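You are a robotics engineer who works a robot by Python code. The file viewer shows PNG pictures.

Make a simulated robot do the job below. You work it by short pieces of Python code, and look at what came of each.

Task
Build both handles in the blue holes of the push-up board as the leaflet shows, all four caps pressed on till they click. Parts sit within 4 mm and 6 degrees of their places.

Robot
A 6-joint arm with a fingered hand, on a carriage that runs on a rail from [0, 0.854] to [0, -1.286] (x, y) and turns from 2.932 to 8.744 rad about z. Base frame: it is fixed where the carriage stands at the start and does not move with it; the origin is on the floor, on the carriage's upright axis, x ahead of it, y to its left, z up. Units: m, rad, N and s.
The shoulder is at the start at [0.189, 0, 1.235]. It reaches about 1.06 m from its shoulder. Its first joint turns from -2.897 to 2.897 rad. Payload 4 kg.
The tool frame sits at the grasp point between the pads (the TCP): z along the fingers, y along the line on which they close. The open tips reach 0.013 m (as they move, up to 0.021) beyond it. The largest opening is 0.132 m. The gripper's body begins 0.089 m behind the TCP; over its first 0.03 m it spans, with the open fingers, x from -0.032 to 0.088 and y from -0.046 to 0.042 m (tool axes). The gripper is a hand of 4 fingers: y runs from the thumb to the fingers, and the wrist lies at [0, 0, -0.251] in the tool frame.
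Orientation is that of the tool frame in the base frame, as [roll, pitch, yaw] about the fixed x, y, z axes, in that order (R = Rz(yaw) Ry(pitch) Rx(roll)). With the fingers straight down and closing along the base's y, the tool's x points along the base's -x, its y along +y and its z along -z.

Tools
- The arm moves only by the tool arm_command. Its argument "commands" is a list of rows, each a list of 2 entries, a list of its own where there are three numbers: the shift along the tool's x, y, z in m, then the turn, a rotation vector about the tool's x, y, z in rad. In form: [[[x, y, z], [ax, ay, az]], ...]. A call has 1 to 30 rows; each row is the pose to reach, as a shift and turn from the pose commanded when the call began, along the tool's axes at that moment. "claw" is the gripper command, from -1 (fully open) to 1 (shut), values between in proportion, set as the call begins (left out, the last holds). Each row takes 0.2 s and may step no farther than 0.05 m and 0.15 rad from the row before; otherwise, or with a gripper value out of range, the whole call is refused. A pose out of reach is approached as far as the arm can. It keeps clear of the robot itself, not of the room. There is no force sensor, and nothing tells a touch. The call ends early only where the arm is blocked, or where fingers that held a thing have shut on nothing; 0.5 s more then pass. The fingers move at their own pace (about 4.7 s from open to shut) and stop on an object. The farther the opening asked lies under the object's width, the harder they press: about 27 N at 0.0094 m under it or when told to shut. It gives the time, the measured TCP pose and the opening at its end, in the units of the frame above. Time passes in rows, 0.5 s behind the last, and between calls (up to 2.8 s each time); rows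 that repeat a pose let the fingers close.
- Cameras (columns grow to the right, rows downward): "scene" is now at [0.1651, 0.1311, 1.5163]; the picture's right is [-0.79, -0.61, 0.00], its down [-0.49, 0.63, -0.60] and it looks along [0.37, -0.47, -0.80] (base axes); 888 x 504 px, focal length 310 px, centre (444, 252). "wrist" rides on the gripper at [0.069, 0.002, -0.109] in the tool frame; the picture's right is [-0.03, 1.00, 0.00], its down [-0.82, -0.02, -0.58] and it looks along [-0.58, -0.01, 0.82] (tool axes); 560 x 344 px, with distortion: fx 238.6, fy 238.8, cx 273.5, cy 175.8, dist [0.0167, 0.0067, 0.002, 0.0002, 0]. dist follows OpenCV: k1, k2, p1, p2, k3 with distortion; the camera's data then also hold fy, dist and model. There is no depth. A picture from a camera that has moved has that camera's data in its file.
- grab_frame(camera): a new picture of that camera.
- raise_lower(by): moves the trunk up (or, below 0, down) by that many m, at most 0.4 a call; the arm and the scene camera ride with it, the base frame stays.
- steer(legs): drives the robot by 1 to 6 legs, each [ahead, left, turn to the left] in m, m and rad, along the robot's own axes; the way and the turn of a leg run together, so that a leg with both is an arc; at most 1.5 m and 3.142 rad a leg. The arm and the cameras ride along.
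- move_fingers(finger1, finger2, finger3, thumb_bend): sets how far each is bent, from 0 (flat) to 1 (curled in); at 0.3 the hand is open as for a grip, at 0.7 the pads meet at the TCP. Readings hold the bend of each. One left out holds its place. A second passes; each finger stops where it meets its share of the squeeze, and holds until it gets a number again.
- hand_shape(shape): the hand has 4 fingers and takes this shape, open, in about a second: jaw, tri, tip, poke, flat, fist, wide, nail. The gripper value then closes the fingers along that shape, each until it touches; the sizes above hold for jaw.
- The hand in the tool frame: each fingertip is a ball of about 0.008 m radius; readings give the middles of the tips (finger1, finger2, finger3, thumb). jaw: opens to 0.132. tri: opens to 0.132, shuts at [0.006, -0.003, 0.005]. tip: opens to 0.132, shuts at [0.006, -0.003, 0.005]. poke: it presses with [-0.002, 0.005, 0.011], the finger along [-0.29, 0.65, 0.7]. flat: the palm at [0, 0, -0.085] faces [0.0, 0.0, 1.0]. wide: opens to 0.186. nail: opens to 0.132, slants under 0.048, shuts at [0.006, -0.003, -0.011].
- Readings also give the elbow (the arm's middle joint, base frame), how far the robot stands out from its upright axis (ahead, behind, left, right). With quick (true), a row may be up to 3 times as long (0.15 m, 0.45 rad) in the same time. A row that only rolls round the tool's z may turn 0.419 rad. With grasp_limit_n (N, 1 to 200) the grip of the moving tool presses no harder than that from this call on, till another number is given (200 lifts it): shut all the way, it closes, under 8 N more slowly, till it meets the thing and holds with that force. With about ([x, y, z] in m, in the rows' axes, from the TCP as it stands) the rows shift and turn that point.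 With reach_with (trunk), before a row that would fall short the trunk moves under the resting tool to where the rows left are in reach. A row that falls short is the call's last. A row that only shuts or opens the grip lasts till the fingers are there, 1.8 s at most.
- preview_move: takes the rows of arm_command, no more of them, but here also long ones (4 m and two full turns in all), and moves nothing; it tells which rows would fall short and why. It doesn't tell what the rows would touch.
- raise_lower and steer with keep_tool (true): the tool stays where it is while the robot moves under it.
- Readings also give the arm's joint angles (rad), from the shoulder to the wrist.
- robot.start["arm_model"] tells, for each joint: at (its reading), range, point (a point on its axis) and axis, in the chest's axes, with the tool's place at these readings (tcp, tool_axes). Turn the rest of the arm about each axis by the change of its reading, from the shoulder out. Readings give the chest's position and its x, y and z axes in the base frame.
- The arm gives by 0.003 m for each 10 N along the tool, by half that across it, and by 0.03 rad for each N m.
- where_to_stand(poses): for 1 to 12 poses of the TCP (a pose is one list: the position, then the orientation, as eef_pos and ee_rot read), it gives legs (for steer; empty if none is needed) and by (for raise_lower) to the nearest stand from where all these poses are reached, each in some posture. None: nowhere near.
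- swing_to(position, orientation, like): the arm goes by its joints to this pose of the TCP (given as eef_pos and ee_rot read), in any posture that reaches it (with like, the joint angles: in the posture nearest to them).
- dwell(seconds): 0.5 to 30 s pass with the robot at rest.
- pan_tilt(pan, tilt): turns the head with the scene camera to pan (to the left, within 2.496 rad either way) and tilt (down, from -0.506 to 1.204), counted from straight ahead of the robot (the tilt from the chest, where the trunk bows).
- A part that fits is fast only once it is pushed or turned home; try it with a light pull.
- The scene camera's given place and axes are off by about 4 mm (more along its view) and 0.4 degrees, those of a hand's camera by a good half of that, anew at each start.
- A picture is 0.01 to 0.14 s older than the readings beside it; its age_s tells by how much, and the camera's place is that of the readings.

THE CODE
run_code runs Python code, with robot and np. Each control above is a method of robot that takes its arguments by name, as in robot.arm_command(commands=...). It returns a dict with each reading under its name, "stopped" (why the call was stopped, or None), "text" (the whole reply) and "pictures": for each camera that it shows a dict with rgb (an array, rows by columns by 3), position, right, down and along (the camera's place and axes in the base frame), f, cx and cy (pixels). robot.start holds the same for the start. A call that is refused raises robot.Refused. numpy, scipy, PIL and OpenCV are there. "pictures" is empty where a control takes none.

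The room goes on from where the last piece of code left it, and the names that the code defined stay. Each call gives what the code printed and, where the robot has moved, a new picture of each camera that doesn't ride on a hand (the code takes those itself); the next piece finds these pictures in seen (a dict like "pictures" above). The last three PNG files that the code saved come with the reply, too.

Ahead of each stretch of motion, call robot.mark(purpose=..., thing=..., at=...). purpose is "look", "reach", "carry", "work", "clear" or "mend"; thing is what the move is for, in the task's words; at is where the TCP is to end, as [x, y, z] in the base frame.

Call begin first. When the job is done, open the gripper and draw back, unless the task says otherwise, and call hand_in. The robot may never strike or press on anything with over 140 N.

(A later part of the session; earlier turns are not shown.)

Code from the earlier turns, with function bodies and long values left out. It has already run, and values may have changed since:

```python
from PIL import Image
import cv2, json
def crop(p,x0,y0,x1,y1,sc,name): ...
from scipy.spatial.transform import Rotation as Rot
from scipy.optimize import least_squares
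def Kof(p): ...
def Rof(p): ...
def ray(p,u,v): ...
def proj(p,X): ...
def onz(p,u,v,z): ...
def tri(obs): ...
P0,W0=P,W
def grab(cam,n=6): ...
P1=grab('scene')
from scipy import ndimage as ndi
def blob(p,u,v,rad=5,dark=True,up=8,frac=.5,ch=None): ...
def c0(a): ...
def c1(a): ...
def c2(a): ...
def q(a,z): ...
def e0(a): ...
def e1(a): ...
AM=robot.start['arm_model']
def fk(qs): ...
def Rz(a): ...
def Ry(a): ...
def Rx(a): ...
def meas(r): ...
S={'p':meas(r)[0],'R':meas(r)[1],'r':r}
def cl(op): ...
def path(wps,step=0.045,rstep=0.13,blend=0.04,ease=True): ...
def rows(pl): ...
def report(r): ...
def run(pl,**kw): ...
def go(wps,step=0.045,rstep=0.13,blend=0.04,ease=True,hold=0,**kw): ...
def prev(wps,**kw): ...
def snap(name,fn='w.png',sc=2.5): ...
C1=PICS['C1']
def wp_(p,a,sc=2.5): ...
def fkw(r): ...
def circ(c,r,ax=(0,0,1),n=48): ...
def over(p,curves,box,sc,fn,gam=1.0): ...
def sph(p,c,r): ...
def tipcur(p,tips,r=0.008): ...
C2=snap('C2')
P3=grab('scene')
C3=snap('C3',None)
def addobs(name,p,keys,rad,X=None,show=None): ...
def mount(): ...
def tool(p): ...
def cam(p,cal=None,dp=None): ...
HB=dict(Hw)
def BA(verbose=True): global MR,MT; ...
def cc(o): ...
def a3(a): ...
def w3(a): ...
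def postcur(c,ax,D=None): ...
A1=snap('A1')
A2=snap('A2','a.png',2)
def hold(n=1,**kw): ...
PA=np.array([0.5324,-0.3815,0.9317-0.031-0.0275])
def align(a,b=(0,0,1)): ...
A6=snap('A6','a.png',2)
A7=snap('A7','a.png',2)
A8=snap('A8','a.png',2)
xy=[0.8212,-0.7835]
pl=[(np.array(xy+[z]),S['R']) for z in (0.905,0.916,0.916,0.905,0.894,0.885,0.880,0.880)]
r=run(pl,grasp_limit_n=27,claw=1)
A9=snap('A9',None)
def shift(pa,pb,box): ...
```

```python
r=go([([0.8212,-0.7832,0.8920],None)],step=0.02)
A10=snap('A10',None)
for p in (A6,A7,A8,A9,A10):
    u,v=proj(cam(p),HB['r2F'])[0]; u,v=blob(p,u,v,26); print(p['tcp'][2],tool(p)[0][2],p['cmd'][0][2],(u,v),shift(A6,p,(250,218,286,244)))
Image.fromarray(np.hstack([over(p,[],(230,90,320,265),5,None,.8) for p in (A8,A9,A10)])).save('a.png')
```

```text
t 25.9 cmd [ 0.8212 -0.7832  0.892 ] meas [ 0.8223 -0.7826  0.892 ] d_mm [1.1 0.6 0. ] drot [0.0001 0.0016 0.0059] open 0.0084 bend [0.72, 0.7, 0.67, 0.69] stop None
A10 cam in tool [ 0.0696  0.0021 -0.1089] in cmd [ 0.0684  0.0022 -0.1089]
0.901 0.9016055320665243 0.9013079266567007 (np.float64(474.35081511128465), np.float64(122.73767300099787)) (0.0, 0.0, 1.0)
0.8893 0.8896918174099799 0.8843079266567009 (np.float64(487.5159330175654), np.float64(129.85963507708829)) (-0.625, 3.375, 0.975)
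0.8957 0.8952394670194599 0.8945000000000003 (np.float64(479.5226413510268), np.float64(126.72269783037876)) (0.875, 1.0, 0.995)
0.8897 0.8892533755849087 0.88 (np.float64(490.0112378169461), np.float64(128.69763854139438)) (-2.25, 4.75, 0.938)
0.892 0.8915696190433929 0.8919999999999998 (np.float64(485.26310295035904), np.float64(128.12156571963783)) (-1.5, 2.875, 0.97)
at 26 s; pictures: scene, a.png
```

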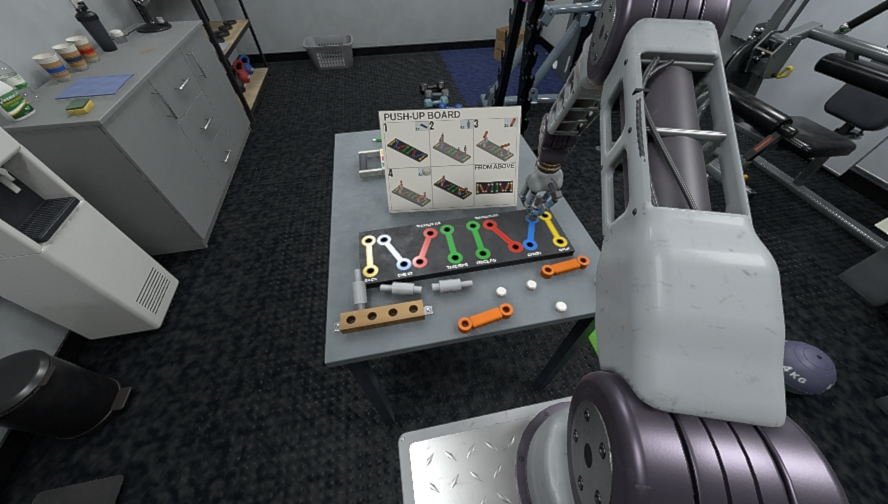

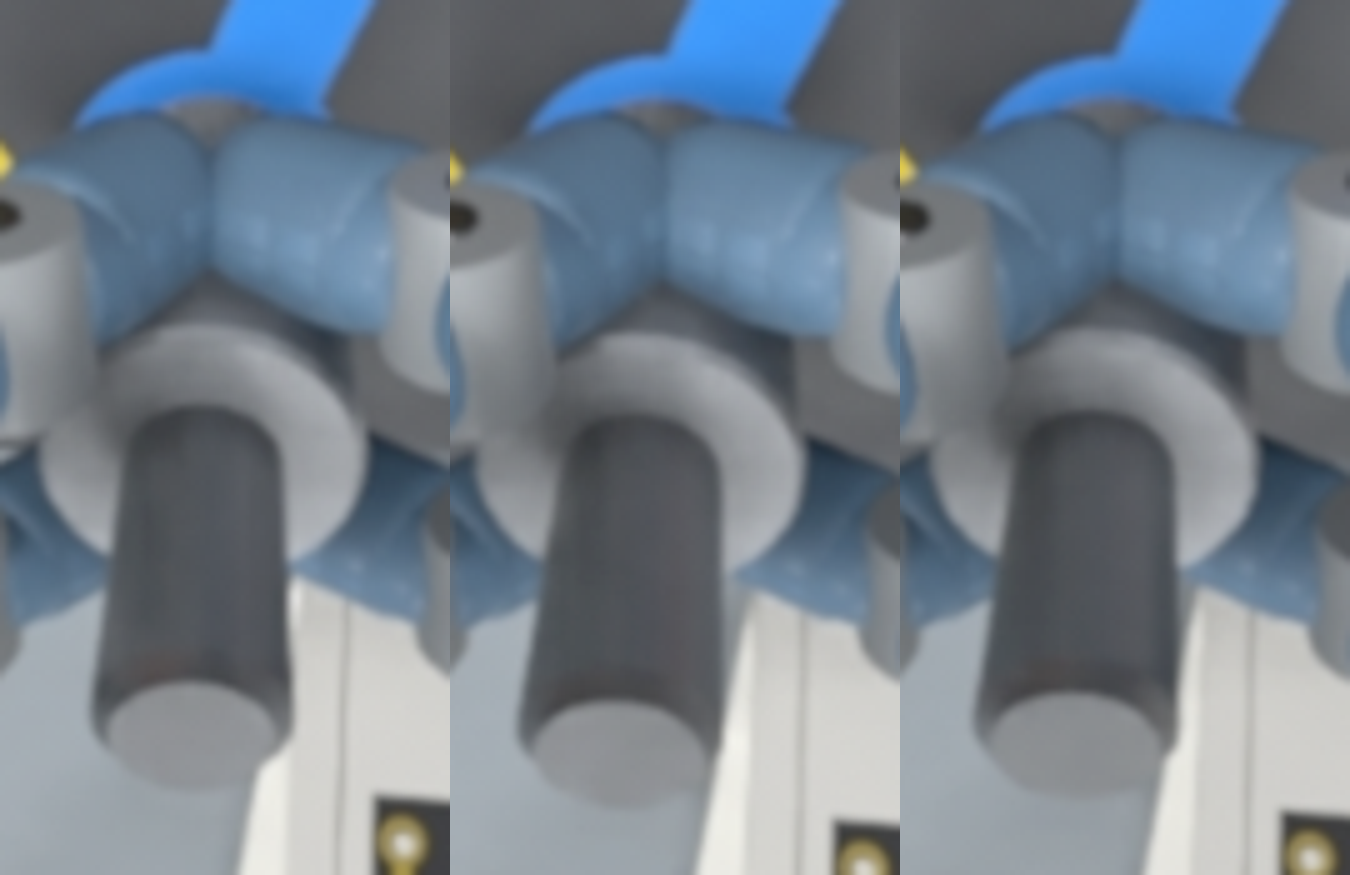

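```python
def intool(p,a,x,sc=2):
    c=cam(p); o,d=ray(c,a[0]/sc-.5,a[1]/sc-.5); o=c['R'].T@(o-c['tcp']); d=c['R'].T@d; return o+d*(x-o[0])/d[0]
for hw in (0.007,0.008,0.009):
    print(hw,'f1 DIP',intool(A2,(742,252),.018+hw),'f2 DIP',intool(A2,(713,391),-.018+hw),'th DIP',intool(A2,(377,270),.018+hw),'f3',intool(A2,(390,398),-.018+hw),'f1 PIP',intool(A2,(884,337),.019+hw))
print('DIP disc',intool(A2,(703,254),.026),intool(A2,(786,258),.026),'PIP disc',intool(A2,(820,335),.027),intool(A2,(956,352),.027))
LO=np.array([a for a,b in AM['range']]);HI=np.array([b for a,b in AM['range']]); IDX=[0,1,3,4,5,6]
def chest(): return np.array(S['r']['chest position']),np.array(S['r']['chest axes']).T
def fkq(q,ch=None):
    c,A=ch or chest(); p,R=fk(q); return c+A@p,A@R
def ik(p,R,q0,ch=None):
    q=np.array(q0,float)
    def f(x):
        q[IDX]=x; pp,RR=fkq(q,ch); return np.r_[(pp-p)*4,Rot.from_matrix(RR@R.T).as_rotvec()]
    s=least_squares(f,q[IDX].copy(),method='lm'); q[IDX]=s.x; return q.copy(),float(np.abs(s.fun).max())
def ikall(p,R,ch=None):
    q,e=ik(p,R,[0,.8,0,2.0,.5,.6,0],ch)
    if e>1e-4: q,e=ik(p,R,[0,.8,0,2.0,-.5,-.6,1],ch)
    w=lambda a:(a+np.pi)%(2*np.pi)-np.pi
    q=w(q); q2=q.copy(); q2[4]=w(q[4]+np.pi); q2[5]=-q[5]; q2[6]=w(q[6]+np.pi)
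    return sorted([np.round(q,2),np.round(q2,2)],key=lambda a:abs(a[4])),round(e,4)
def gripR(a,phi,rho=0):
    a=np.array(a,float);a/=np.linalg.norm(a); u=np.array([0,0,1.])-a*a[2]; u/=np.linalg.norm(u)
    u=Rot.from_rotvec(a*np.radians(rho)).apply(u); f=np.radians(phi)
    x=np.cos(f)*a-np.sin(f)*u; z=-np.sin(f)*a-np.cos(f)*u; return np.array([x,np.cross(z,x),z]).T
def insR(az,phi):
    h=np.array([np.cos(np.radians(az)),np.sin(np.radians(az)),0]); f=np.radians(phi); Z=np.array([0,0,1.])
    z=np.cos(f)*h-np.sin(f)*Z; x=np.cos(f)*Z+np.sin(f)*h; return np.array([x,np.cross(z,x),z]).T
aC=np.array([-0.075,-1,0]);aC/=np.linalg.norm(aC); pC=np.array([0.6367,-0.486,0.8435])
print(S['r']['joint angles'])
for rho in (0,6,12): R=gripR(aC,20,rho); print('C',rho,R[:,2],ikall(pC,R),ikall(pC-R[:,2]*.1,R))
for az in (-90,-60,-30,0): print('b2N',az,ikall(HB['b2N']+[0,0,.03],insR(az,20)))
for az in (90,60,30,0): print('bF',az,ikall(HB['bF']+[0,0,.03],insR(az,20)))
aB=np.array([.265,.964,0]); print('B',ikall(np.array([.651,-.364,.845]),gripR(aB,20)))
aL=np.array([.876,-.03,.482]); print('L',ikall(np.array([.651,-.256,.857]),gripR(aL,20)))
i1=over(cam(C3),postcur(pC,aC),(270,85,430,165),8,None);i2=over(cam(A1),postcur(pC,aC),(140,155,260,215),32/3,None)
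Image.fromarray(np.vstack([i1,i2])).save('a.png')
```

```text
0.007 f1 DIP [ 0.025   0.0433 -0.0087] f2 DIP [-0.011   0.0416 -0.0139] th DIP [ 0.025  -0.0375 -0.0134] f3 [-0.011  -0.0423 -0.0141] f1 PIP [ 0.026   0.0535 -0.0449]
0.008 f1 DIP [ 0.026   0.0423 -0.0109] f2 DIP [-0.01    0.0411 -0.0151] th DIP [ 0.026  -0.0366 -0.0155] f3 [-0.01   -0.0418 -0.0153] f1 PIP [ 0.027   0.0523 -0.0464]
0.009 f1 DIP [ 0.027   0.0414 -0.0132] f2 DIP [-0.009   0.0406 -0.0163] th DIP [ 0.027  -0.0357 -0.0176] f3 [-0.009  -0.0412 -0.0165] f1 PIP [ 0.028   0.0511 -0.0478]
DIP disc [ 0.026   0.0338 -0.0114] [ 0.026   0.0503 -0.0146] PIP disc [ 0.027   0.043  -0.0454] [ 0.027   0.0601 -0.0506]
[0.339, 1.061, 0.0, 1.389, -0.021, 0.639, -1.904]
C 0 [ 0.0256  0.3411 -0.9397] ([array([0.04, 0.94, 0.  , 2.1 , 1.35, 0.36, 1.84]), array([ 0.04,  0.94,  0.  ,  2.1 , -1.79, -0.36, -1.3 ])], 0.0) ([array([0.12, 0.72, 0.  , 2.17, 0.93, 0.44, 2.21]), array([ 0.12,  0.72,  0.  ,  2.17, -2.21, -0.44, -0.94])], 0.0)
C 6 [ 0.1235  0.3337 -0.9345] ([array([ 0.04,  0.94,  0.  ,  2.17, -1.34, -0.36, -1.78]), array([0.04, 0.94, 0.  , 2.17, 1.8 , 0.36, 1.36])], 0.0) ([array([0.12, 0.69, 0.  , 2.27, 1.33, 0.37, 1.78]), array([ 0.12,  0.69,  0.  ,  2.27, -1.82, -0.37, -1.36])], 0.0)
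C 12 [ 0.2204  0.3265 -0.9192] ([array([ 0.04,  0.94,  0.  ,  2.24, -0.95, -0.42, -2.2 ]), array([0.04, 0.94, 0.  , 2.24, 2.19, 0.42, 0.94])], 0.0) ([array([ 0.13,  0.68,  0.  ,  2.36, -1.32, -0.37, -1.9 ]), array([0.13, 0.68, 0.  , 2.36, 1.82, 0.37, 1.24])], 0.0)
b2N -90 ([array([-0.1 ,  1.26,  0.  ,  1.67, -1.4 ,  1.25, -1.8 ]), array([-0.1 ,  1.26,  0.  ,  1.67,  1.74, -1.25,  1.34])], 0.0)
b2N -60 ([array([-0.05,  1.21,  0.  ,  2.02,  1.06, -1.26,  1.66]), array([-0.05,  1.21,  0.  ,  2.02, -2.08,  1.26, -1.49])], 0.0)
b2N -30 ([array([ 0.2 ,  1.23,  0.  ,  2.22,  0.3 , -1.52,  1.67]), array([ 0.2 ,  1.23,  0.  ,  2.22, -2.84,  1.52, -1.48])], 0.0)
b2N 0 ([array([ 0.56,  1.22,  0.  ,  2.19, -0.53, -1.45,  1.43]), array([ 0.56,  1.22,  0.  ,  2.19,  2.61,  1.45, -1.71])], 0.0)
bF 90 ([array([ 0.02,  1.36,  0.  ,  1.29,  1.38,  1.27, -1.06]), array([ 0.02,  1.36,  0.  ,  1.29, -1.76, -1.27,  2.08])], 0.0)
bF 60 ([array([-0.04,  1.24,  0.  ,  1.73, -1.07, -1.14,  1.73]), array([-0.04,  1.24,  0.  ,  1.73,  2.07,  1.14, -1.41])], 0.0)
bF 30 ([array([-0.24,  1.21,  0.  ,  1.95, -0.28, -1.24,  1.56]), array([-0.24,  1.21,  0.  ,  1.95,  2.86,  1.24, -1.58])], 0.0)
bF 0 ([array([-0.52,  1.22,  0.  ,  1.91,  0.51, -1.21,  1.56]), array([-0.52,  1.22,  0.  ,  1.91, -2.63,  1.21, -1.58])], 0.0)
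B ([array([-0.51,  1.03,  0.  ,  1.75, -0.41,  0.66,  1.14]), array([-0.51,  1.03,  0.  ,  1.75,  2.73, -0.66, -2.  ])], 0.0)
L ([array([-0.62,  0.94,  0.  ,  1.89, -0.47,  0.21,  2.67]), array([-0.62,  0.94,  0.  ,  1.89,  2.67, -0.21, -0.47])], 0.0)
at 26 s; pictures: a.png
```

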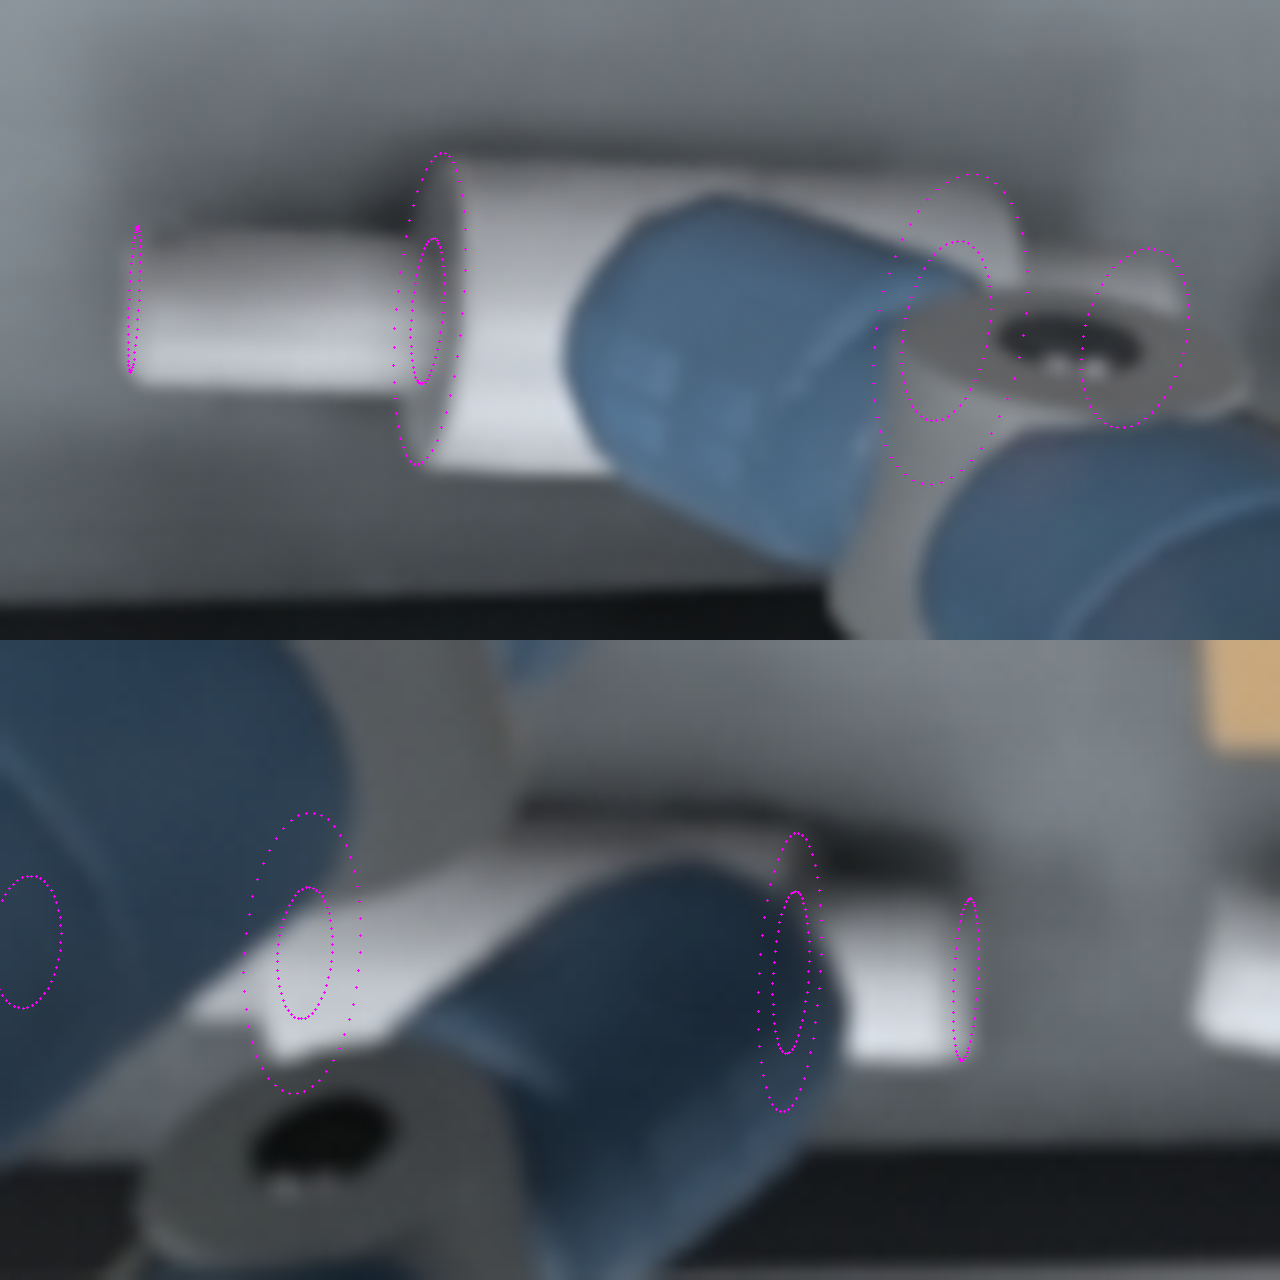

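```python
ZT=0.8275; ZB=0.8525
def fing(op):
    yt=op/2+0.008; out=[]
    ch=np.array([[yt,0.005,.008],[yt+0.0142+0.2*(0.0258-yt),-0.015,.0088],[0.052+0.5*(yt-0.0258),-0.047,.0095],[0.036,-0.09,.011]])
    for i,(sx,sy) in enumerate([(1,1),(-1,1),(-1,-1),(1,-1)]):
        for a,b in zip(ch[:-1],ch[1:]):
            for t in np.linspace(0,1,8,endpoint=False):
                y,z,rr=a+(b-a)*t; out.append([sx*.018,sy*y,z,rr,i])
    return np.array(out)
def boxd(X,lo,hi):
    d=np.maximum(np.array(lo)-X,X-np.array(hi)); return np.linalg.norm(np.maximum(d,0),axis=1)+np.minimum(d.max(1),0)
def cyld(X,c,a,s0,s1,r):
    a=np.array(a)/np.linalg.norm(a); s=(X-c)@a; rr=np.linalg.norm(X-c-np.outer(s,a),axis=1); d=np.c_[np.maximum(s0-s,s-s1),rr-r]
    return np.linalg.norm(np.maximum(d,0),axis=1)+np.minimum(d.max(1),0)
def postd(X,c,a): return np.minimum.reduce([cyld(X,c,a,-.0275,.0275,.016),cyld(X,c,a,-.0475,0,.01),cyld(X,c,a,0,.0585,.008)])
def clear(p,R,op,posts):
    F=fing(op); X=p+F[:,:3]@R.T; out={}
    ds={'table':X[:,2]-ZT,'board':boxd(X,[.677,-.857,.8],[.868,-.258,ZB]),'rack':boxd(X,[.564,-.408,.8],[.606,-.206,.852])}
    for k,(c,a) in posts.items(): ds[k]=postd(X,c,a)
    return {k:[round(float((d-F[:,3])[F[:,4]==i].min()*1e3),1) for i in range(4)] for k,d in ds.items()}
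aC=np.array([-0.062,-1,0]);aC/=np.linalg.norm(aC); pC=np.array([0.637,-0.4857,0.8435])
for phi,rho,up,lat in [(20,10,.003,0),(18,8,.002,0),(18,8,.002,-.002),(16,8,.002,-.002),(16,12,.003,-.001),(16,4,.002,-.003)]:
    R=gripR(aC,phi,rho); p=pC+aC*0.002-R[:,2]*.005+[lat,0,up]; print(phi,rho,up,lat,clear(p,R,0.040,{'C':(pC,aC)}))
```

```text
20 10 0.003 0 {'table': [0.1, 12.2, 21.9, 9.8], 'board': [59.6, 59.7, 5.5, -0.1], 'rack': [87.0, 53.1, 79.1, 106.4], 'C': [3.7, 5.0, 5.9, 4.7]}
18 8 0.002 0 {'table': [0.6, 11.6, 19.4, 8.4], 'board': [60.1, 59.5, 3.8, -1.0], 'rack': [87.2, 52.9, 79.2, 106.5], 'C': [4.0, 4.7, 5.3, 4.5]}
18 8 0.002 -0.002 {'table': [0.6, 11.6, 19.4, 8.4], 'board': [62.1, 61.5, 5.6, 0.7], 'rack': [87.1, 52.9, 77.9, 105.5], 'C': [5.9, 6.7, 3.4, 2.5]}
16 8 0.002 -0.002 {'table': [1.2, 11.0, 18.8, 9.0], 'board': [62.2, 61.4, 5.2, 1.2], 'rack': [87.3, 52.7, 77.8, 105.6], 'C': [5.8, 6.6, 3.3, 2.4]}
16 12 0.003 -0.001 {'table': [0.3, 10.0, 21.7, 12.0], 'board': [60.5, 60.4, 6.5, 2.5], 'rack': [87.4, 52.7, 78.1, 106.1], 'C': [4.4, 5.5, 4.8, 3.7]}
16 4 0.002 -0.003 {'table': [3.1, 13.0, 16.9, 7.0], 'board': [63.7, 62.3, 4.2, 0.0], 'rack': [87.3, 52.7, 77.5, 105.0], 'C': [7.0, 7.7, 2.2, 1.3]}
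at 26 s; pictures: none, as the robot has not moved
```

```python
def eul(R): return Rot.from_matrix(R).as_euler('xyz').tolist()
def simswing(q0,q1,pts=((0,0,0),),n=9):
    for t in np.linspace(0,1,n):
        p,R=fkq(np.array(q0)+(np.array(q1)-np.array(q0))*t); print(round(t,2),[np.round(p+R@np.array(x),3) for x in pts],np.round(R[:,2],2))
def swing(p,R,q):
    r=robot.swing_to(position=list(map(float,p)),orientation=eul(R),like=list(map(float,q))); S['p'],S['R'],S['r']=np.array(p,float),R,r; report(r); print(r['joint angles'])
    if r['stopped']: print(r['text']); S['p'],S['R']=meas(r)
    return r
RC=gripR(aC,17,9); gC=pC+aC*0.002-RC[:,2]*.005+[-0.0015,0,0.0028]; preC=gC-RC[:,2]*0.075
qC,e=ik(preC,RC,[0.1,0.7,0,2.3,-1.3,-.37,-1.9]); print(qC,e,preC)
robot.mark(purpose='clear',thing='post',at=[0.80,-0.76,0.985])
p0=np.array([0.8215,-0.7828,0.889])
r=run([(p0,S['R'])]*4+[(p0+d,S['R']) for d in ([0,0,.012],[0,0,.04],[0,0,.07],[-.005,.006,.088],[-.02,.025,.096])],claw=cl(0.044))
A11=snap('A11','a.png',2)
simswing(r['joint angles'],qC)
```

```text
[ 0.07    0.7148  0.      2.3093 -1.4552 -0.3007 -1.7047] 4.440892098500626e-16 [ 0.622  -0.5103  0.9219]
t 28.3 cmd [ 0.8015 -0.7578  0.985 ] meas [ 0.8026 -0.7563  0.984 ] d_mm [ 1.1  1.5 -1. ] drot [-0.0019 -0.0004  0.0078] open 0.0442 bend [0.57, 0.57, 0.56, 0.57] stop None
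A11 cam in tool [ 0.0702  0.0018 -0.1098] in cmd [ 0.0692  0.0029 -0.1088]
0.0 [array([ 0.803, -0.757,  0.985])] [ 0.05 -0.03 -1.  ]
0.12 [array([ 0.791, -0.757,  0.971])] [ 0.08 -0.14 -0.99]
0.25 [array([ 0.783, -0.749,  0.961])] [ 0.13 -0.2  -0.97]
0.38 [array([ 0.775, -0.73 ,  0.952])] [ 0.19 -0.22 -0.96]
0.5 [array([ 0.765, -0.7  ,  0.943])] [ 0.25 -0.19 -0.95]
0.62 [array([ 0.747, -0.66 ,  0.934])] [ 0.29 -0.11 -0.95]
0.75 [array([ 0.719, -0.613,  0.926])] [ 0.3   0.01 -0.95]
0.88 [array([ 0.678, -0.561,  0.922])] [ 0.26  0.14 -0.96]
1.0 [array([ 0.622, -0.51 ,  0.922])] [ 0.17  0.28 -0.94]
at 28 s; pictures: scene, a.png
```

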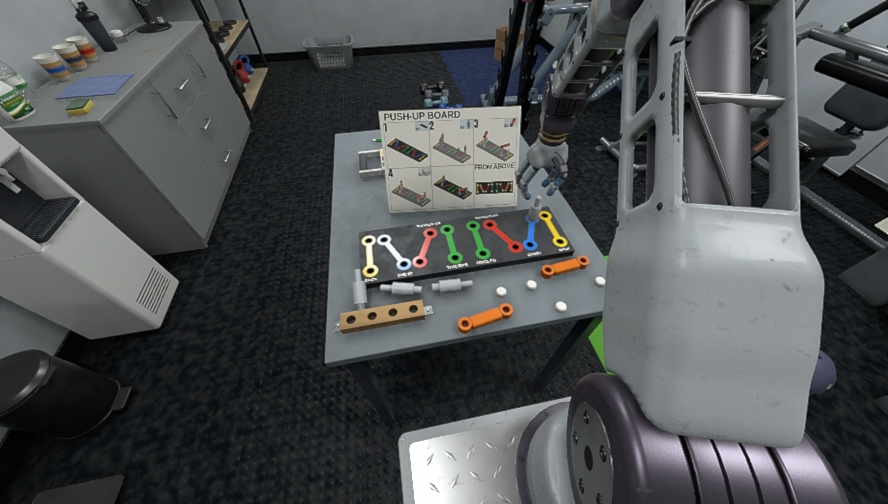

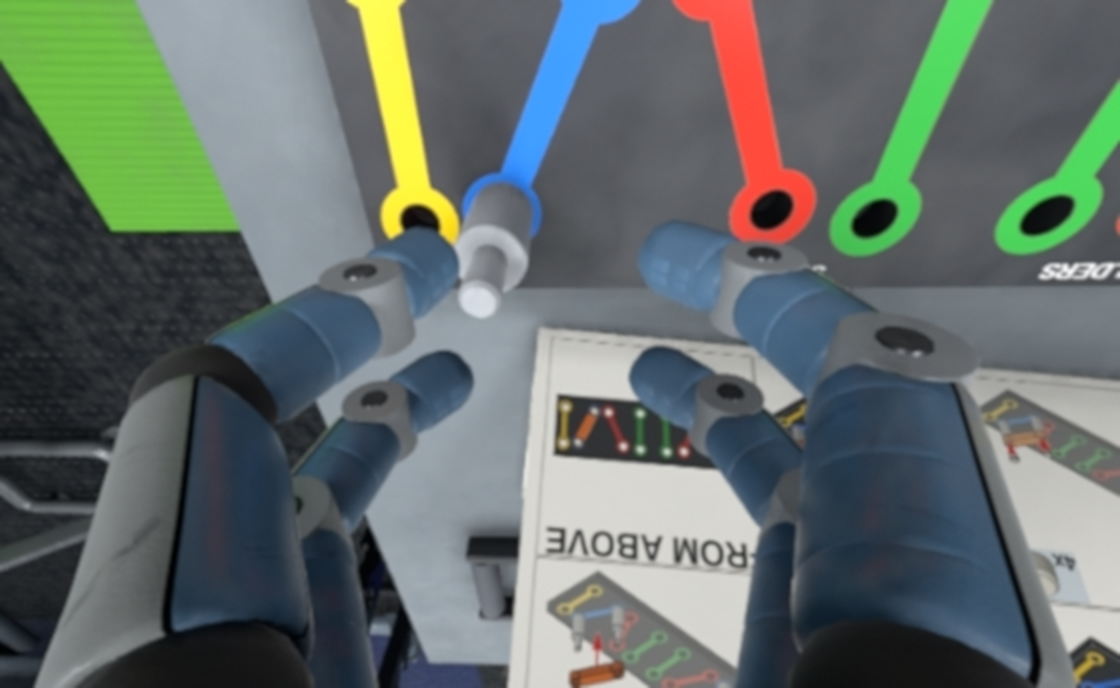

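```python
def setpost(k): return (np.r_[HB[k][:2],ZB+0.0275],np.array([0,0,1.]))
def swingclear(q0,q1,op,posts,n=25):
    m={}
    for t in np.linspace(0,1,n):
        p,R=fkq(np.array(q0)+(np.array(q1)-np.array(q0))*t)
        for k,v in clear(p,R,op,posts).items(): m[k]=min(m.get(k,1e9),min(v))
    return m
m=swingclear(S['r']['joint angles'],qC,0.044,{'A':setpost('b2F')}); print(m)
if m['A']>8:
    robot.mark(purpose='reach',thing='lying post',at=gC.tolist())
    r=swing(preC,RC,qC)
    C4=snap('C4',None); C4['tips']=r['fingertips']
    over(cam(C4),postcur(pC,aC),(0,0,560,344),2.5,'a.png');
```

```text
{'table': 70.7, 'board': 48.8, 'rack': 97.0, 'A': 19.8}
t 30.9 cmd [ 0.622  -0.5103  0.9219] meas [ 0.622  -0.5107  0.921 ] d_mm [ 0.  -0.4 -0.9] drot [-0.001  -0.0033 -0.0021] open 0.0443 bend [0.57, 0.57, 0.57, 0.57] stop None
[0.068, 0.716, 0.0, 2.313, -1.426, -0.3, -1.733]
C4 cam in tool [ 0.0683  0.0024 -0.1109] in cmd [ 0.0689  0.0029 -0.1103]
at 31 s; pictures: scene, a.png
```

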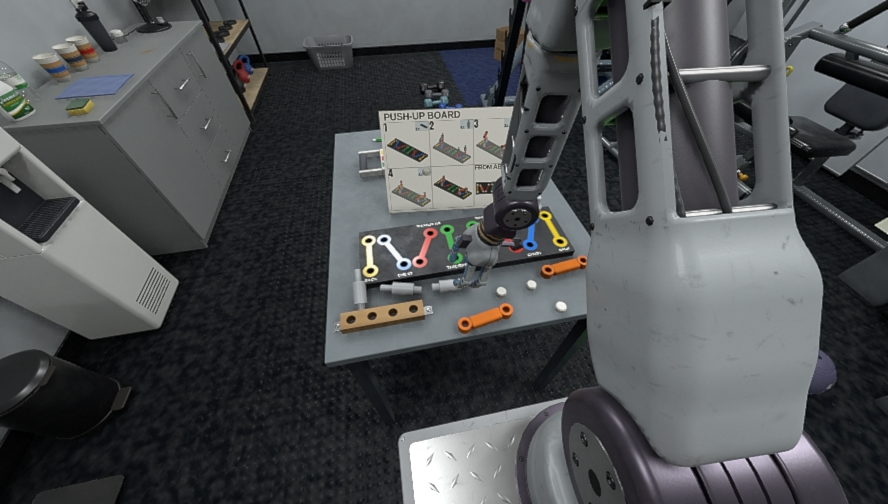

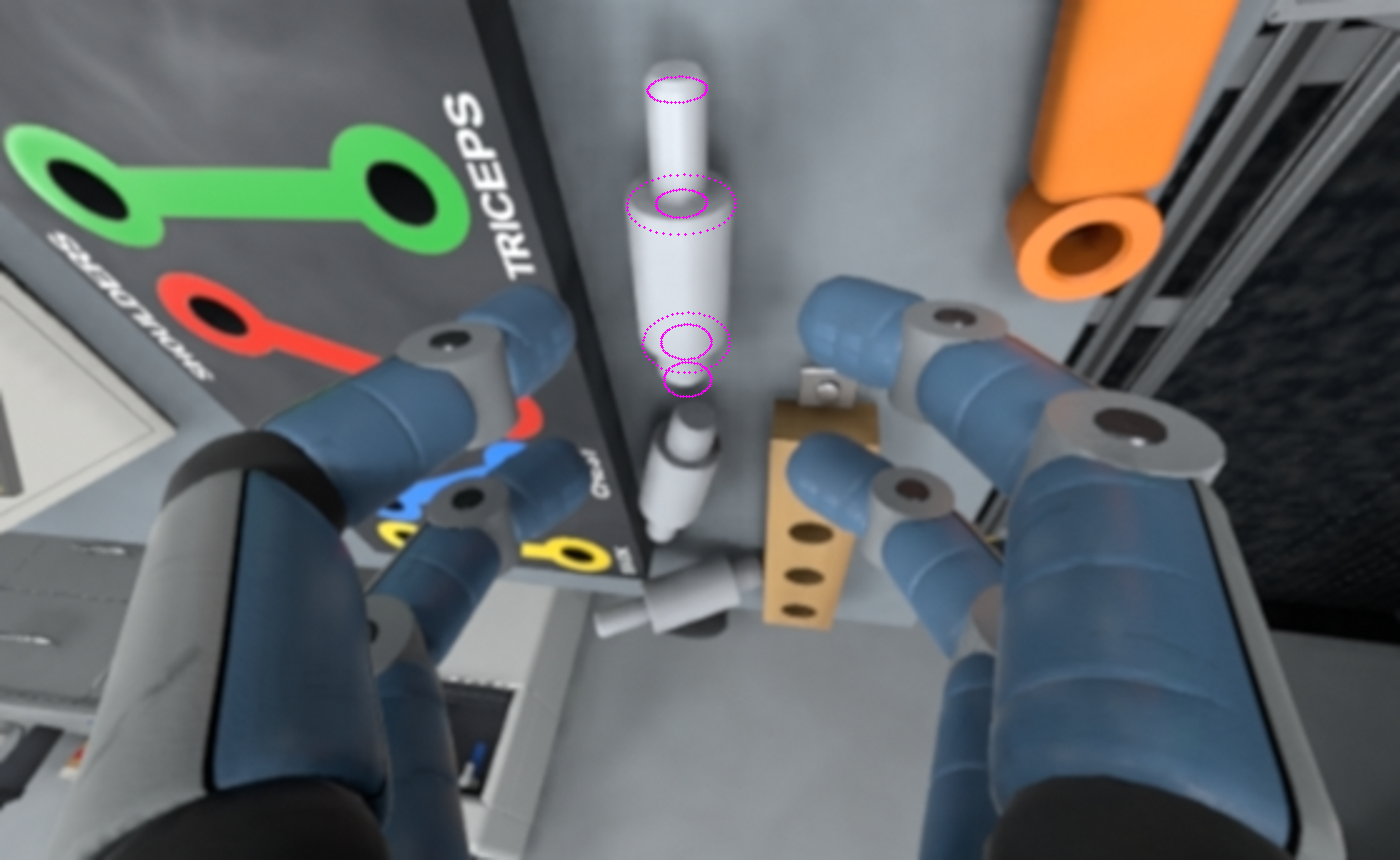

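```python
addobs('C4',C4,['g1N','g1F'],24); addobs('C4',C4,['rF'],17); addobs('C4',C4,['yN'],9); addobs('A11',A11,['r2F','g2F','g1F'],19); BA()
cur=postcur(pC,aC)+postcur([0.651,-0.364,0.8435],aB)+postcur([.6514,-.2564,.8562],aL)
Image.fromarray(np.hstack([over(cam(C4),cur,(225,15,320,265),5,None),over(cam(C4),[],(225,15,320,265),5,None)])).save('a.png')
```

```text
w [-0.0014 -0.0014  0.0015 -0.0014 -0.0015  0.001 ] [0.0004 0.0006 0.0019 0.0009 0.0009 0.0008]
s [-0.0001 -0.0033  0.0023  0.004  -0.0006 -0.0079] z 0.8514007750821281 0.0019466440141692376
P0 [ 0.   0.1  0.   0.4 -0.4  0. ] rms 0.14 max 0.71
P1 [ 0.1 -0.1 -0.  -0.6 -0.   0. ] rms 0.05 max 0.11
W0 [ 0.1 -0.   0.1 -0.1 -0.2 -0.2] rms 0.06 max 0.19
W1 [ 0.   0.1  0.1  0.2 -0.4  0.3] rms 0.07 max 0.13
C1 [-0.1  0.4 -0.2  0.3  0.4  0.4] rms 0.04 max 0.11
C2 [-0.2  0.2 -0.2 -0.1  0.2  0.3] rms 0.04 max 0.08
A1 [ 0.  -0.1  0.  -0.3 -0.  -0.2] rms 0.04 max 0.09
A2 [ 0.  -0.2  0.3  0.1 -0.3 -0.2] rms 0.06 max 0.09
A4 [-0.2 -0.1 -0.5  0.2  0.6 -0.3] rms 0.05 max 0.09
A5 [-0.2 -0.1 -0.1 -0.2  0.1  0. ] rms 0.03 max 0.05
C4 [-0.   0.1  0.3 -0.1 -0.4  0.4] rms 0.06 max 0.15
A11 [ 0.6 -0.2  0.1  0.1 -0.4 -0.7] rms 0.05 max 0.09
bN [ 0.7251 -0.3764  0.8514]
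bF [ 0.8249 -0.33    0.8514]
b2N [ 0.7249 -0.74    0.8514]
b2F [ 0.8244 -0.7868  0.8514]
0.11001587354819028 0.10992049217955405 0.5444603468017643
at 31 s; pictures: a.png
```

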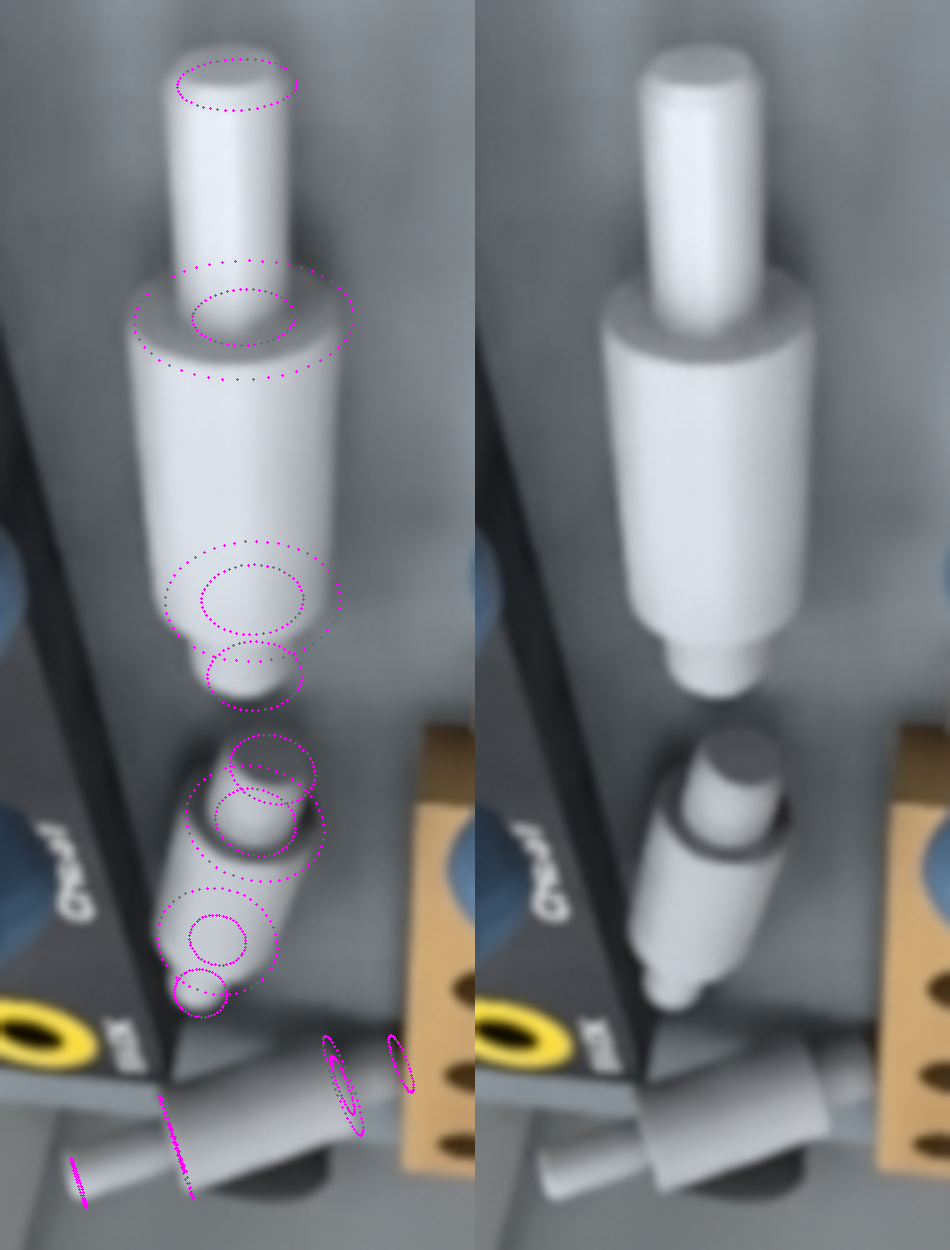

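```python
PD=dict(r0=0.0098,l0=0.020,r1=0.015,l1=0.055,r2=0.008,l2=0.032)
def segs(D): h=D['l1']/2; return [(-h-D['l0'],-h,D['r0']),(-h,h,D['r1']),(h,h+D['l2'],D['r2'])]
def modelpts(o,c,a,D):
    a=a/np.linalg.norm(a); w=o-c; w=w-a*(w@a); d=np.linalg.norm(w); e1=w/d; e2=np.cross(a,e1); X=[];T=[]; sg=segs(D)
    for (s0,s1,r),n in zip(sg,(5,12,8)):
        ca=r/d; sa=np.sqrt(1-ca*ca)
        for sgn in (1,-1):
            for s in np.linspace(s0+.003,s1-.003,n): X.append(c+a*s+r*(ca*e1+sgn*sa*e2));T.append(a)
    for s,r,n in [(sg[0][0],sg[0][2]-.001,16),(sg[1][0],sg[1][2],28),(sg[1][1],sg[1][2],28),(sg[2][1],sg[2][2]-.0015,16)]:
        for t in np.linspace(0,2*np.pi,n,endpoint=False):
            X.append(c+a*s+r*(np.cos(t)*e1+np.sin(t)*e2));T.append(-np.sin(t)*e1+np.cos(t)*e2)
    return np.array(X),np.array(T)
def visible(o,X,c,a,D):
    ok=np.ones(len(X),bool); d=o-X; d/=np.linalg.norm(d,axis=1)[:,None]
    for t in np.arange(.002,.1,.002):
        Y=X+d*t
        for s0,s1,r in segs(D): ok&=cyld(Y,c,a,s0,s1,r)>-0.0004
    return ok
def edges(p,uv,nn,R,fm=True):
    img=p['rgb'].astype(float); ts=np.arange(-R-1,R+1.01,.25)
    P=uv[:,None,:]+ts[None,:,None]*nn[:,None,:]
    v=np.stack([ndi.map_coordinates(img[...,k],[P[...,1],P[...,0]],order=3,mode='nearest') for k in range(3)],-1)
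    g=np.linalg.norm(v[:,4:]-v[:,:-4],axis=2); tt=ts[2:-2]; gi=(g*np.exp(-(tt/R)**2/2)).argmax(1); out=[]
    for i,j in enumerate(gi):
        while 0<j<len(tt)-1 and max(g[i,j-1],g[i,j+1])>g[i,j]: j+=1 if g[i,j+1]>g[i,j-1] else -1
        good=0<j<len(tt)-1 and g[i,j]>7 and 2<uv[i,0]<img.shape[1]-3 and 2<uv[i,1]<img.shape[0]-3
        t=tt[j]
        if good:
            den=g[i,j-1]-2*g[i,j]+g[i,j+1]; t+=.25*.5*(g[i,j-1]-g[i,j+1])/den if den<0 else 0
            if fm and ((v[i,:,2]>1.4*v[i,:,0])&(v[i,:,2]<215)).any() and not (v[i,:,2]>230).any(): good=False
        out.append((t,good))
    out=np.array(out); return uv+out[:,:1]*nn,out[:,1]>0
def fitposts(items,dims=False,Rs=(4,3,2,1.5),fixz=None,fm=True):
    keys=list(PD); st=[(np.array(c,float),np.array(a,float)/np.linalg.norm(a)) for c,a,_ in items]; D=dict(PD)
    for R in Rs:
        M=[]
        for i,(_,_,ps) in enumerate(items):
            c,a=st[i]
            for p in ps:
                X,T=modelpts(p['position'],c,a,D); uv=proj(p,X); t=proj(p,X+T*1e-4)-uv; t/=np.linalg.norm(t,axis=1)[:,None]+1e-12; nn=np.c_[-t[:,1],t[:,0]]
                e,ok=edges(p,uv,nn,R if 'dist' in p else min(R,1.5),fm); ok&=visible(p['position'],X,c,a,D); M.append((i,p,e[ok],nn[ok],ok))
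        def un(x):
            DD={k:D[k]+(x[-6+j] if dims else 0) for j,k in enumerate(keys)}
            return [(c+x[6*i:6*i+3],(a+x[6*i+3:6*i+6]*20)/np.linalg.norm(a+x[6*i+3:6*i+6]*20)) for i,(c,a) in enumerate(st)],DD
        def f(x):
            s2,DD=un(x)
            return np.concatenate([((proj(p,modelpts(p['position'],*s2[i],DD)[0][ok])-e)*nn).sum(1) for i,p,e,nn,ok in M if ok.any()]+[x*60])
        s=least_squares(f,np.zeros(6*len(st)+6),x_scale=1e-3,loss='cauchy',f_scale=.4,max_nfev=15,diff_step=None); st,D=un(s.x)
    print('n',[int(m[4].sum()) for m in M],'med',np.median(abs(s.fun)).round(3))
    return st,D
P3['dp']=P1['dp']; C3['dp']=C2['dp']; dd=np.array([.0018,-.001,-.001])
st,D=fitposts([(pC+dd,aC,[cam(p) for p in (C3,C4,A1,A2,P3)]),(np.array([.651,-.364,.8435])+dd,aB,[cam(p) for p in (C3,C4,A1,A2,P3)]),(np.array([.6514,-.2564,.8562])+dd,aL,[cam(p) for p in (C4,W0,C1,P0,P1)]),(PA+dd+[0,.0005,0],[0,0,1],[cam(p) for p in (A1,A2,W0,P0,P1)])],dims=True)
print(st,D); PD=D
cur=sum([postcur(*s) for s in st[:3]],[])
Image.fromarray(np.hstack([over(cam(C4),cur,(225,15,320,265),4,None),over(cam(A2),postcur(*st[3]),(225,15,320,265),4,None)])).save('a.png')
```

```text
n [82, 102, 43, 34, 105, 86, 88, 89, 87, 86, 99, 94, 43, 101, 105, 85, 74, 95, 103, 98] med 0.291
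[(array([ 0.6395, -0.4859,  0.8414]), array([-0.0742, -0.9972, -0.0017])), (array([ 0.6524, -0.3658,  0.8416]), array([0.2591, 0.9657, 0.0149])), (array([ 0.6535, -0.2568,  0.8551]), array([ 0.885 , -0.0224,  0.465 ])), (array([ 0.5338, -0.3819,  0.8725]), array([0.0034, 0.0016, 1.    ]))] {'r0': np.float64(0.009671395361361112), 'l0': np.float64(0.019885205045348145), 'r1': np.float64(0.01598740867191983), 'l1': np.float64(0.05432087814873058), 'r2': np.float64(0.007832148427008113), 'l2': np.float64(0.03255126656986339)}
at 31 s; pictures: a.png
```

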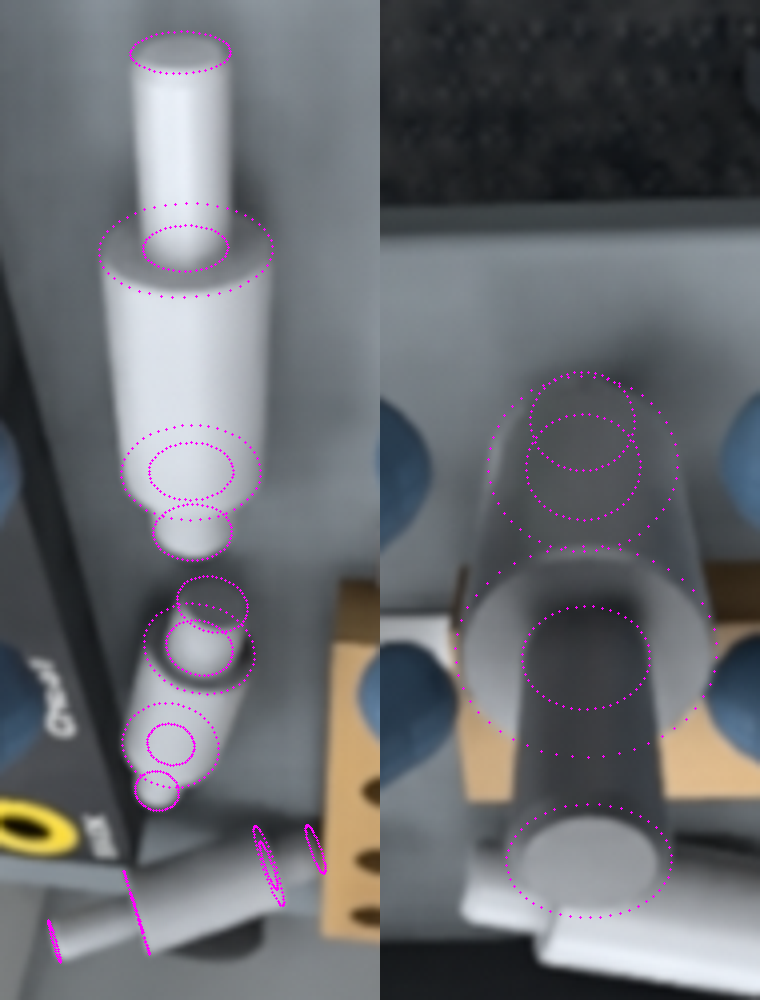

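```python
PD=dict(r0=0.0097,l0=0.020,r1=0.0156,l1=0.0545,r2=0.0079,l2=0.0325)
ZT=0.8258; ZB=0.8514
def clear(p,R,op,posts):
    F=fing(op); X=p+F[:,:3]@R.T
    ds={'table':X[:,2]-ZT,'board':boxd(X,[.679,-.858,.8],[.870,-.259,ZB]),'rack':boxd(X,[.566,-.409,.8],[.607,-.207,.850])}
    for k,(c,a) in posts.items(): ds[k]=postd(X,c,a)
    return {k:[round(float((d-F[:,3])[F[:,4]==i].min()*1e3),1) for i in range(4)] for k,d in ds.items()}
(pC,aC),(pB,aB),(pL,aL)=st[:3]; aC[2]=0; aB[2]=0
RC=gripR(aC,17,9); gC=pC+aC*0.002-RC[:,2]*.005+[-0.0015,0,0.0028]
print(gC,clear(gC,RC,0.039,{'C':(pC,aC)}))
r=go([(gC,RC)],step=0.025,claw=cl(0.039))
C5=snap('C5',None); C5['tips']=r['fingertips']; print(r['fingertips'],r['joint angles'])
over(cam(C5),postcur(pC,aC),(0,0,560,344),2.5,'a.png');
```

```text
[ 0.637  -0.4893  0.849 ] {'table': [0.9, 11.3, 19.9, 9.5], 'board': [60.7, 59.8, 5.2, 1.1], 'rack': [86.2, 51.8, 78.5, 105.7], 'C': [4.6, 5.7, 3.7, 2.6]}
t 32.3 cmd [ 0.637  -0.4893  0.849 ] meas [ 0.6373 -0.4887  0.8479] d_mm [ 0.3  0.6 -1.1] drot [-0.001  -0.0014  0.0019] open 0.039 bend [0.58, 0.59, 0.58, 0.58] stop None
C5 cam in tool [ 0.0691  0.0008 -0.1111] in cmd [ 0.0688  0.0006 -0.1099]
[[0.0181, 0.0273, 0.0052], [-0.0182, 0.0271, 0.0044], [-0.0176, -0.0268, 0.0049], [0.018, -0.0269, 0.0055]] [0.01, 0.916, 0.0, 2.213, -1.07, -0.328, -2.037]
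at 32 s; pictures: scene, a.png
```

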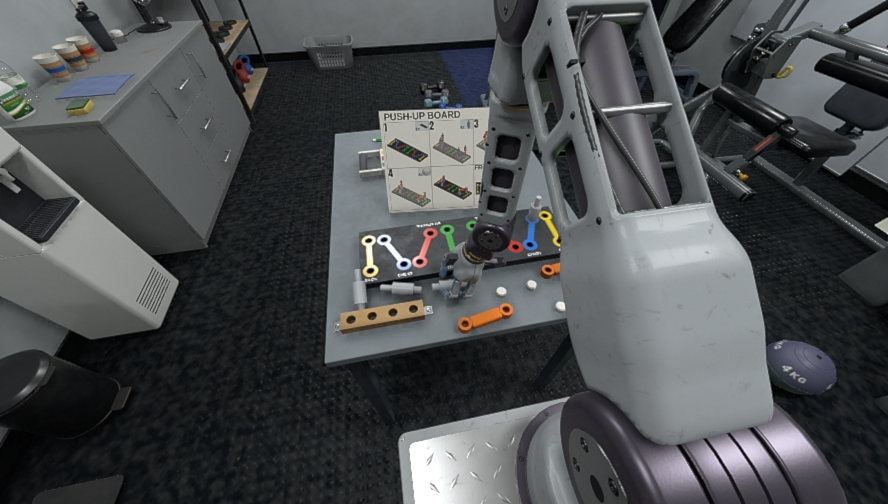

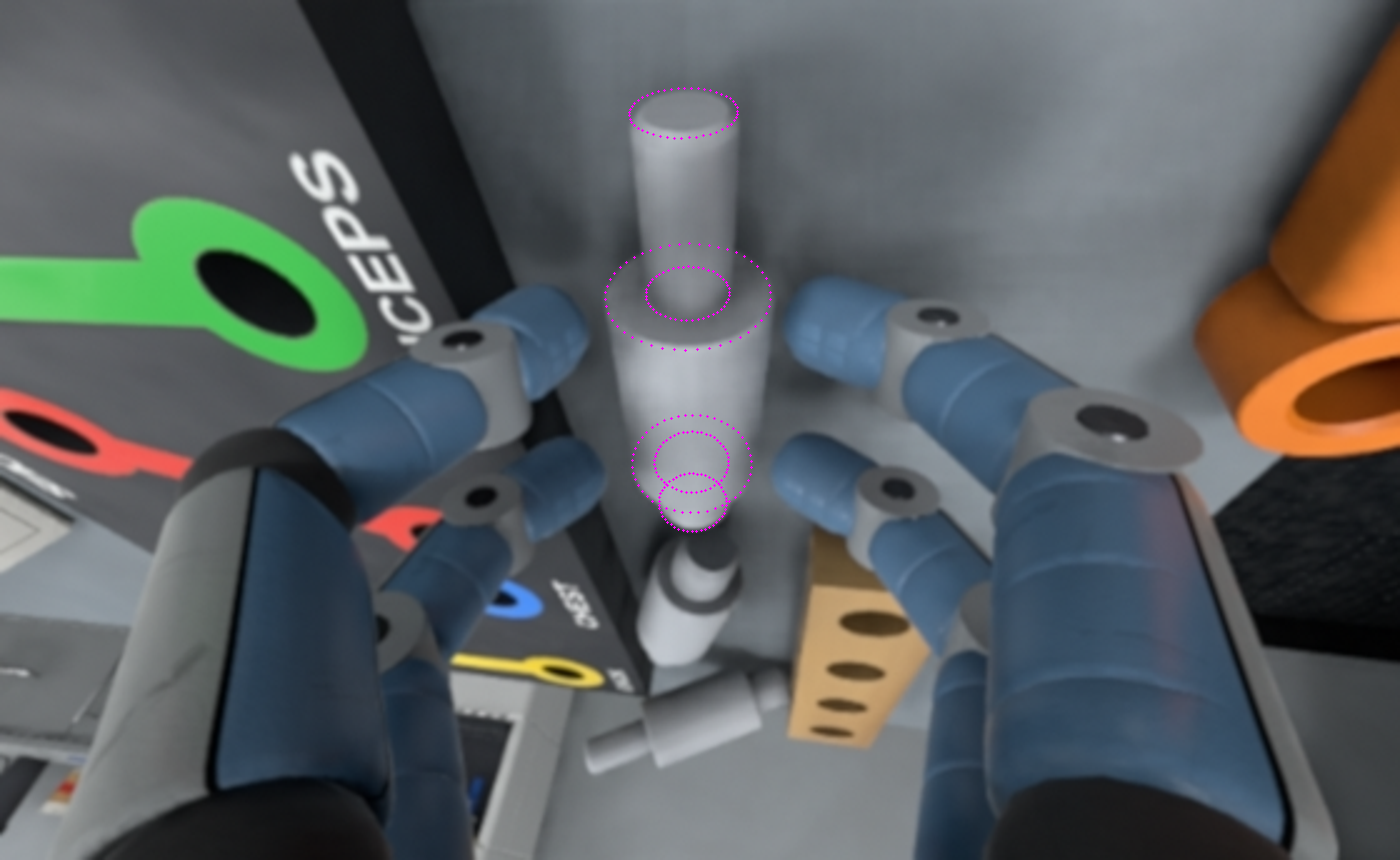

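```python
r=hold(1,claw=1,grasp_limit_n=18); print(r['fingertips'])
C6=snap('C6',None)
robot.mark(purpose='carry',thing='post to the near right blue hole',at=[0.725,-0.735,0.885])
if r['opening']>0.02:
    r=go([(gC+[-0.004,-0.004,0.03],None)],step=0.02); print(r['fingertips'])
C7=snap('C7',None)
Image.fromarray(np.hstack([over(p,[],(180,10,370,260),2.7,None) for p in (C5,C6,C7)])).save('a.png')
```

```text
t 34.0 cmd [ 0.637  -0.4893  0.849 ] meas [ 0.6374 -0.4888  0.8484] d_mm [ 0.4  0.5 -0.6] drot [-0.001  -0.0023  0.0016] open 0.0263 bend [0.63, 0.65, 0.65, 0.61] stop None
[[0.0184, 0.0194, 0.0056], [-0.0182, 0.0159, 0.0045], [-0.0181, -0.0158, 0.0048], [0.0184, -0.0223, 0.0058]]
C6 cam in tool [ 0.0692  0.0008 -0.1111] in cmd [ 0.0688  0.0006 -0.1104]
t 35.1 cmd [ 0.633  -0.4933  0.879 ] meas [ 0.6341 -0.4938  0.88  ] d_mm [ 1.1 -0.5  1. ] drot [-0.001  -0.0033  0.0013] open 0.0262 bend [0.63, 0.65, 0.65, 0.61] stop None
[[0.0184, 0.0194, 0.0056], [-0.0182, 0.0159, 0.0045], [-0.0181, -0.0158, 0.0048], [0.0174, -0.0208, 0.0044]]
C7 cam in tool [ 0.0689  0.0017 -0.109 ] in cmd [ 0.069   0.0005 -0.1099]
at 35 s; pictures: scene, a.png
```

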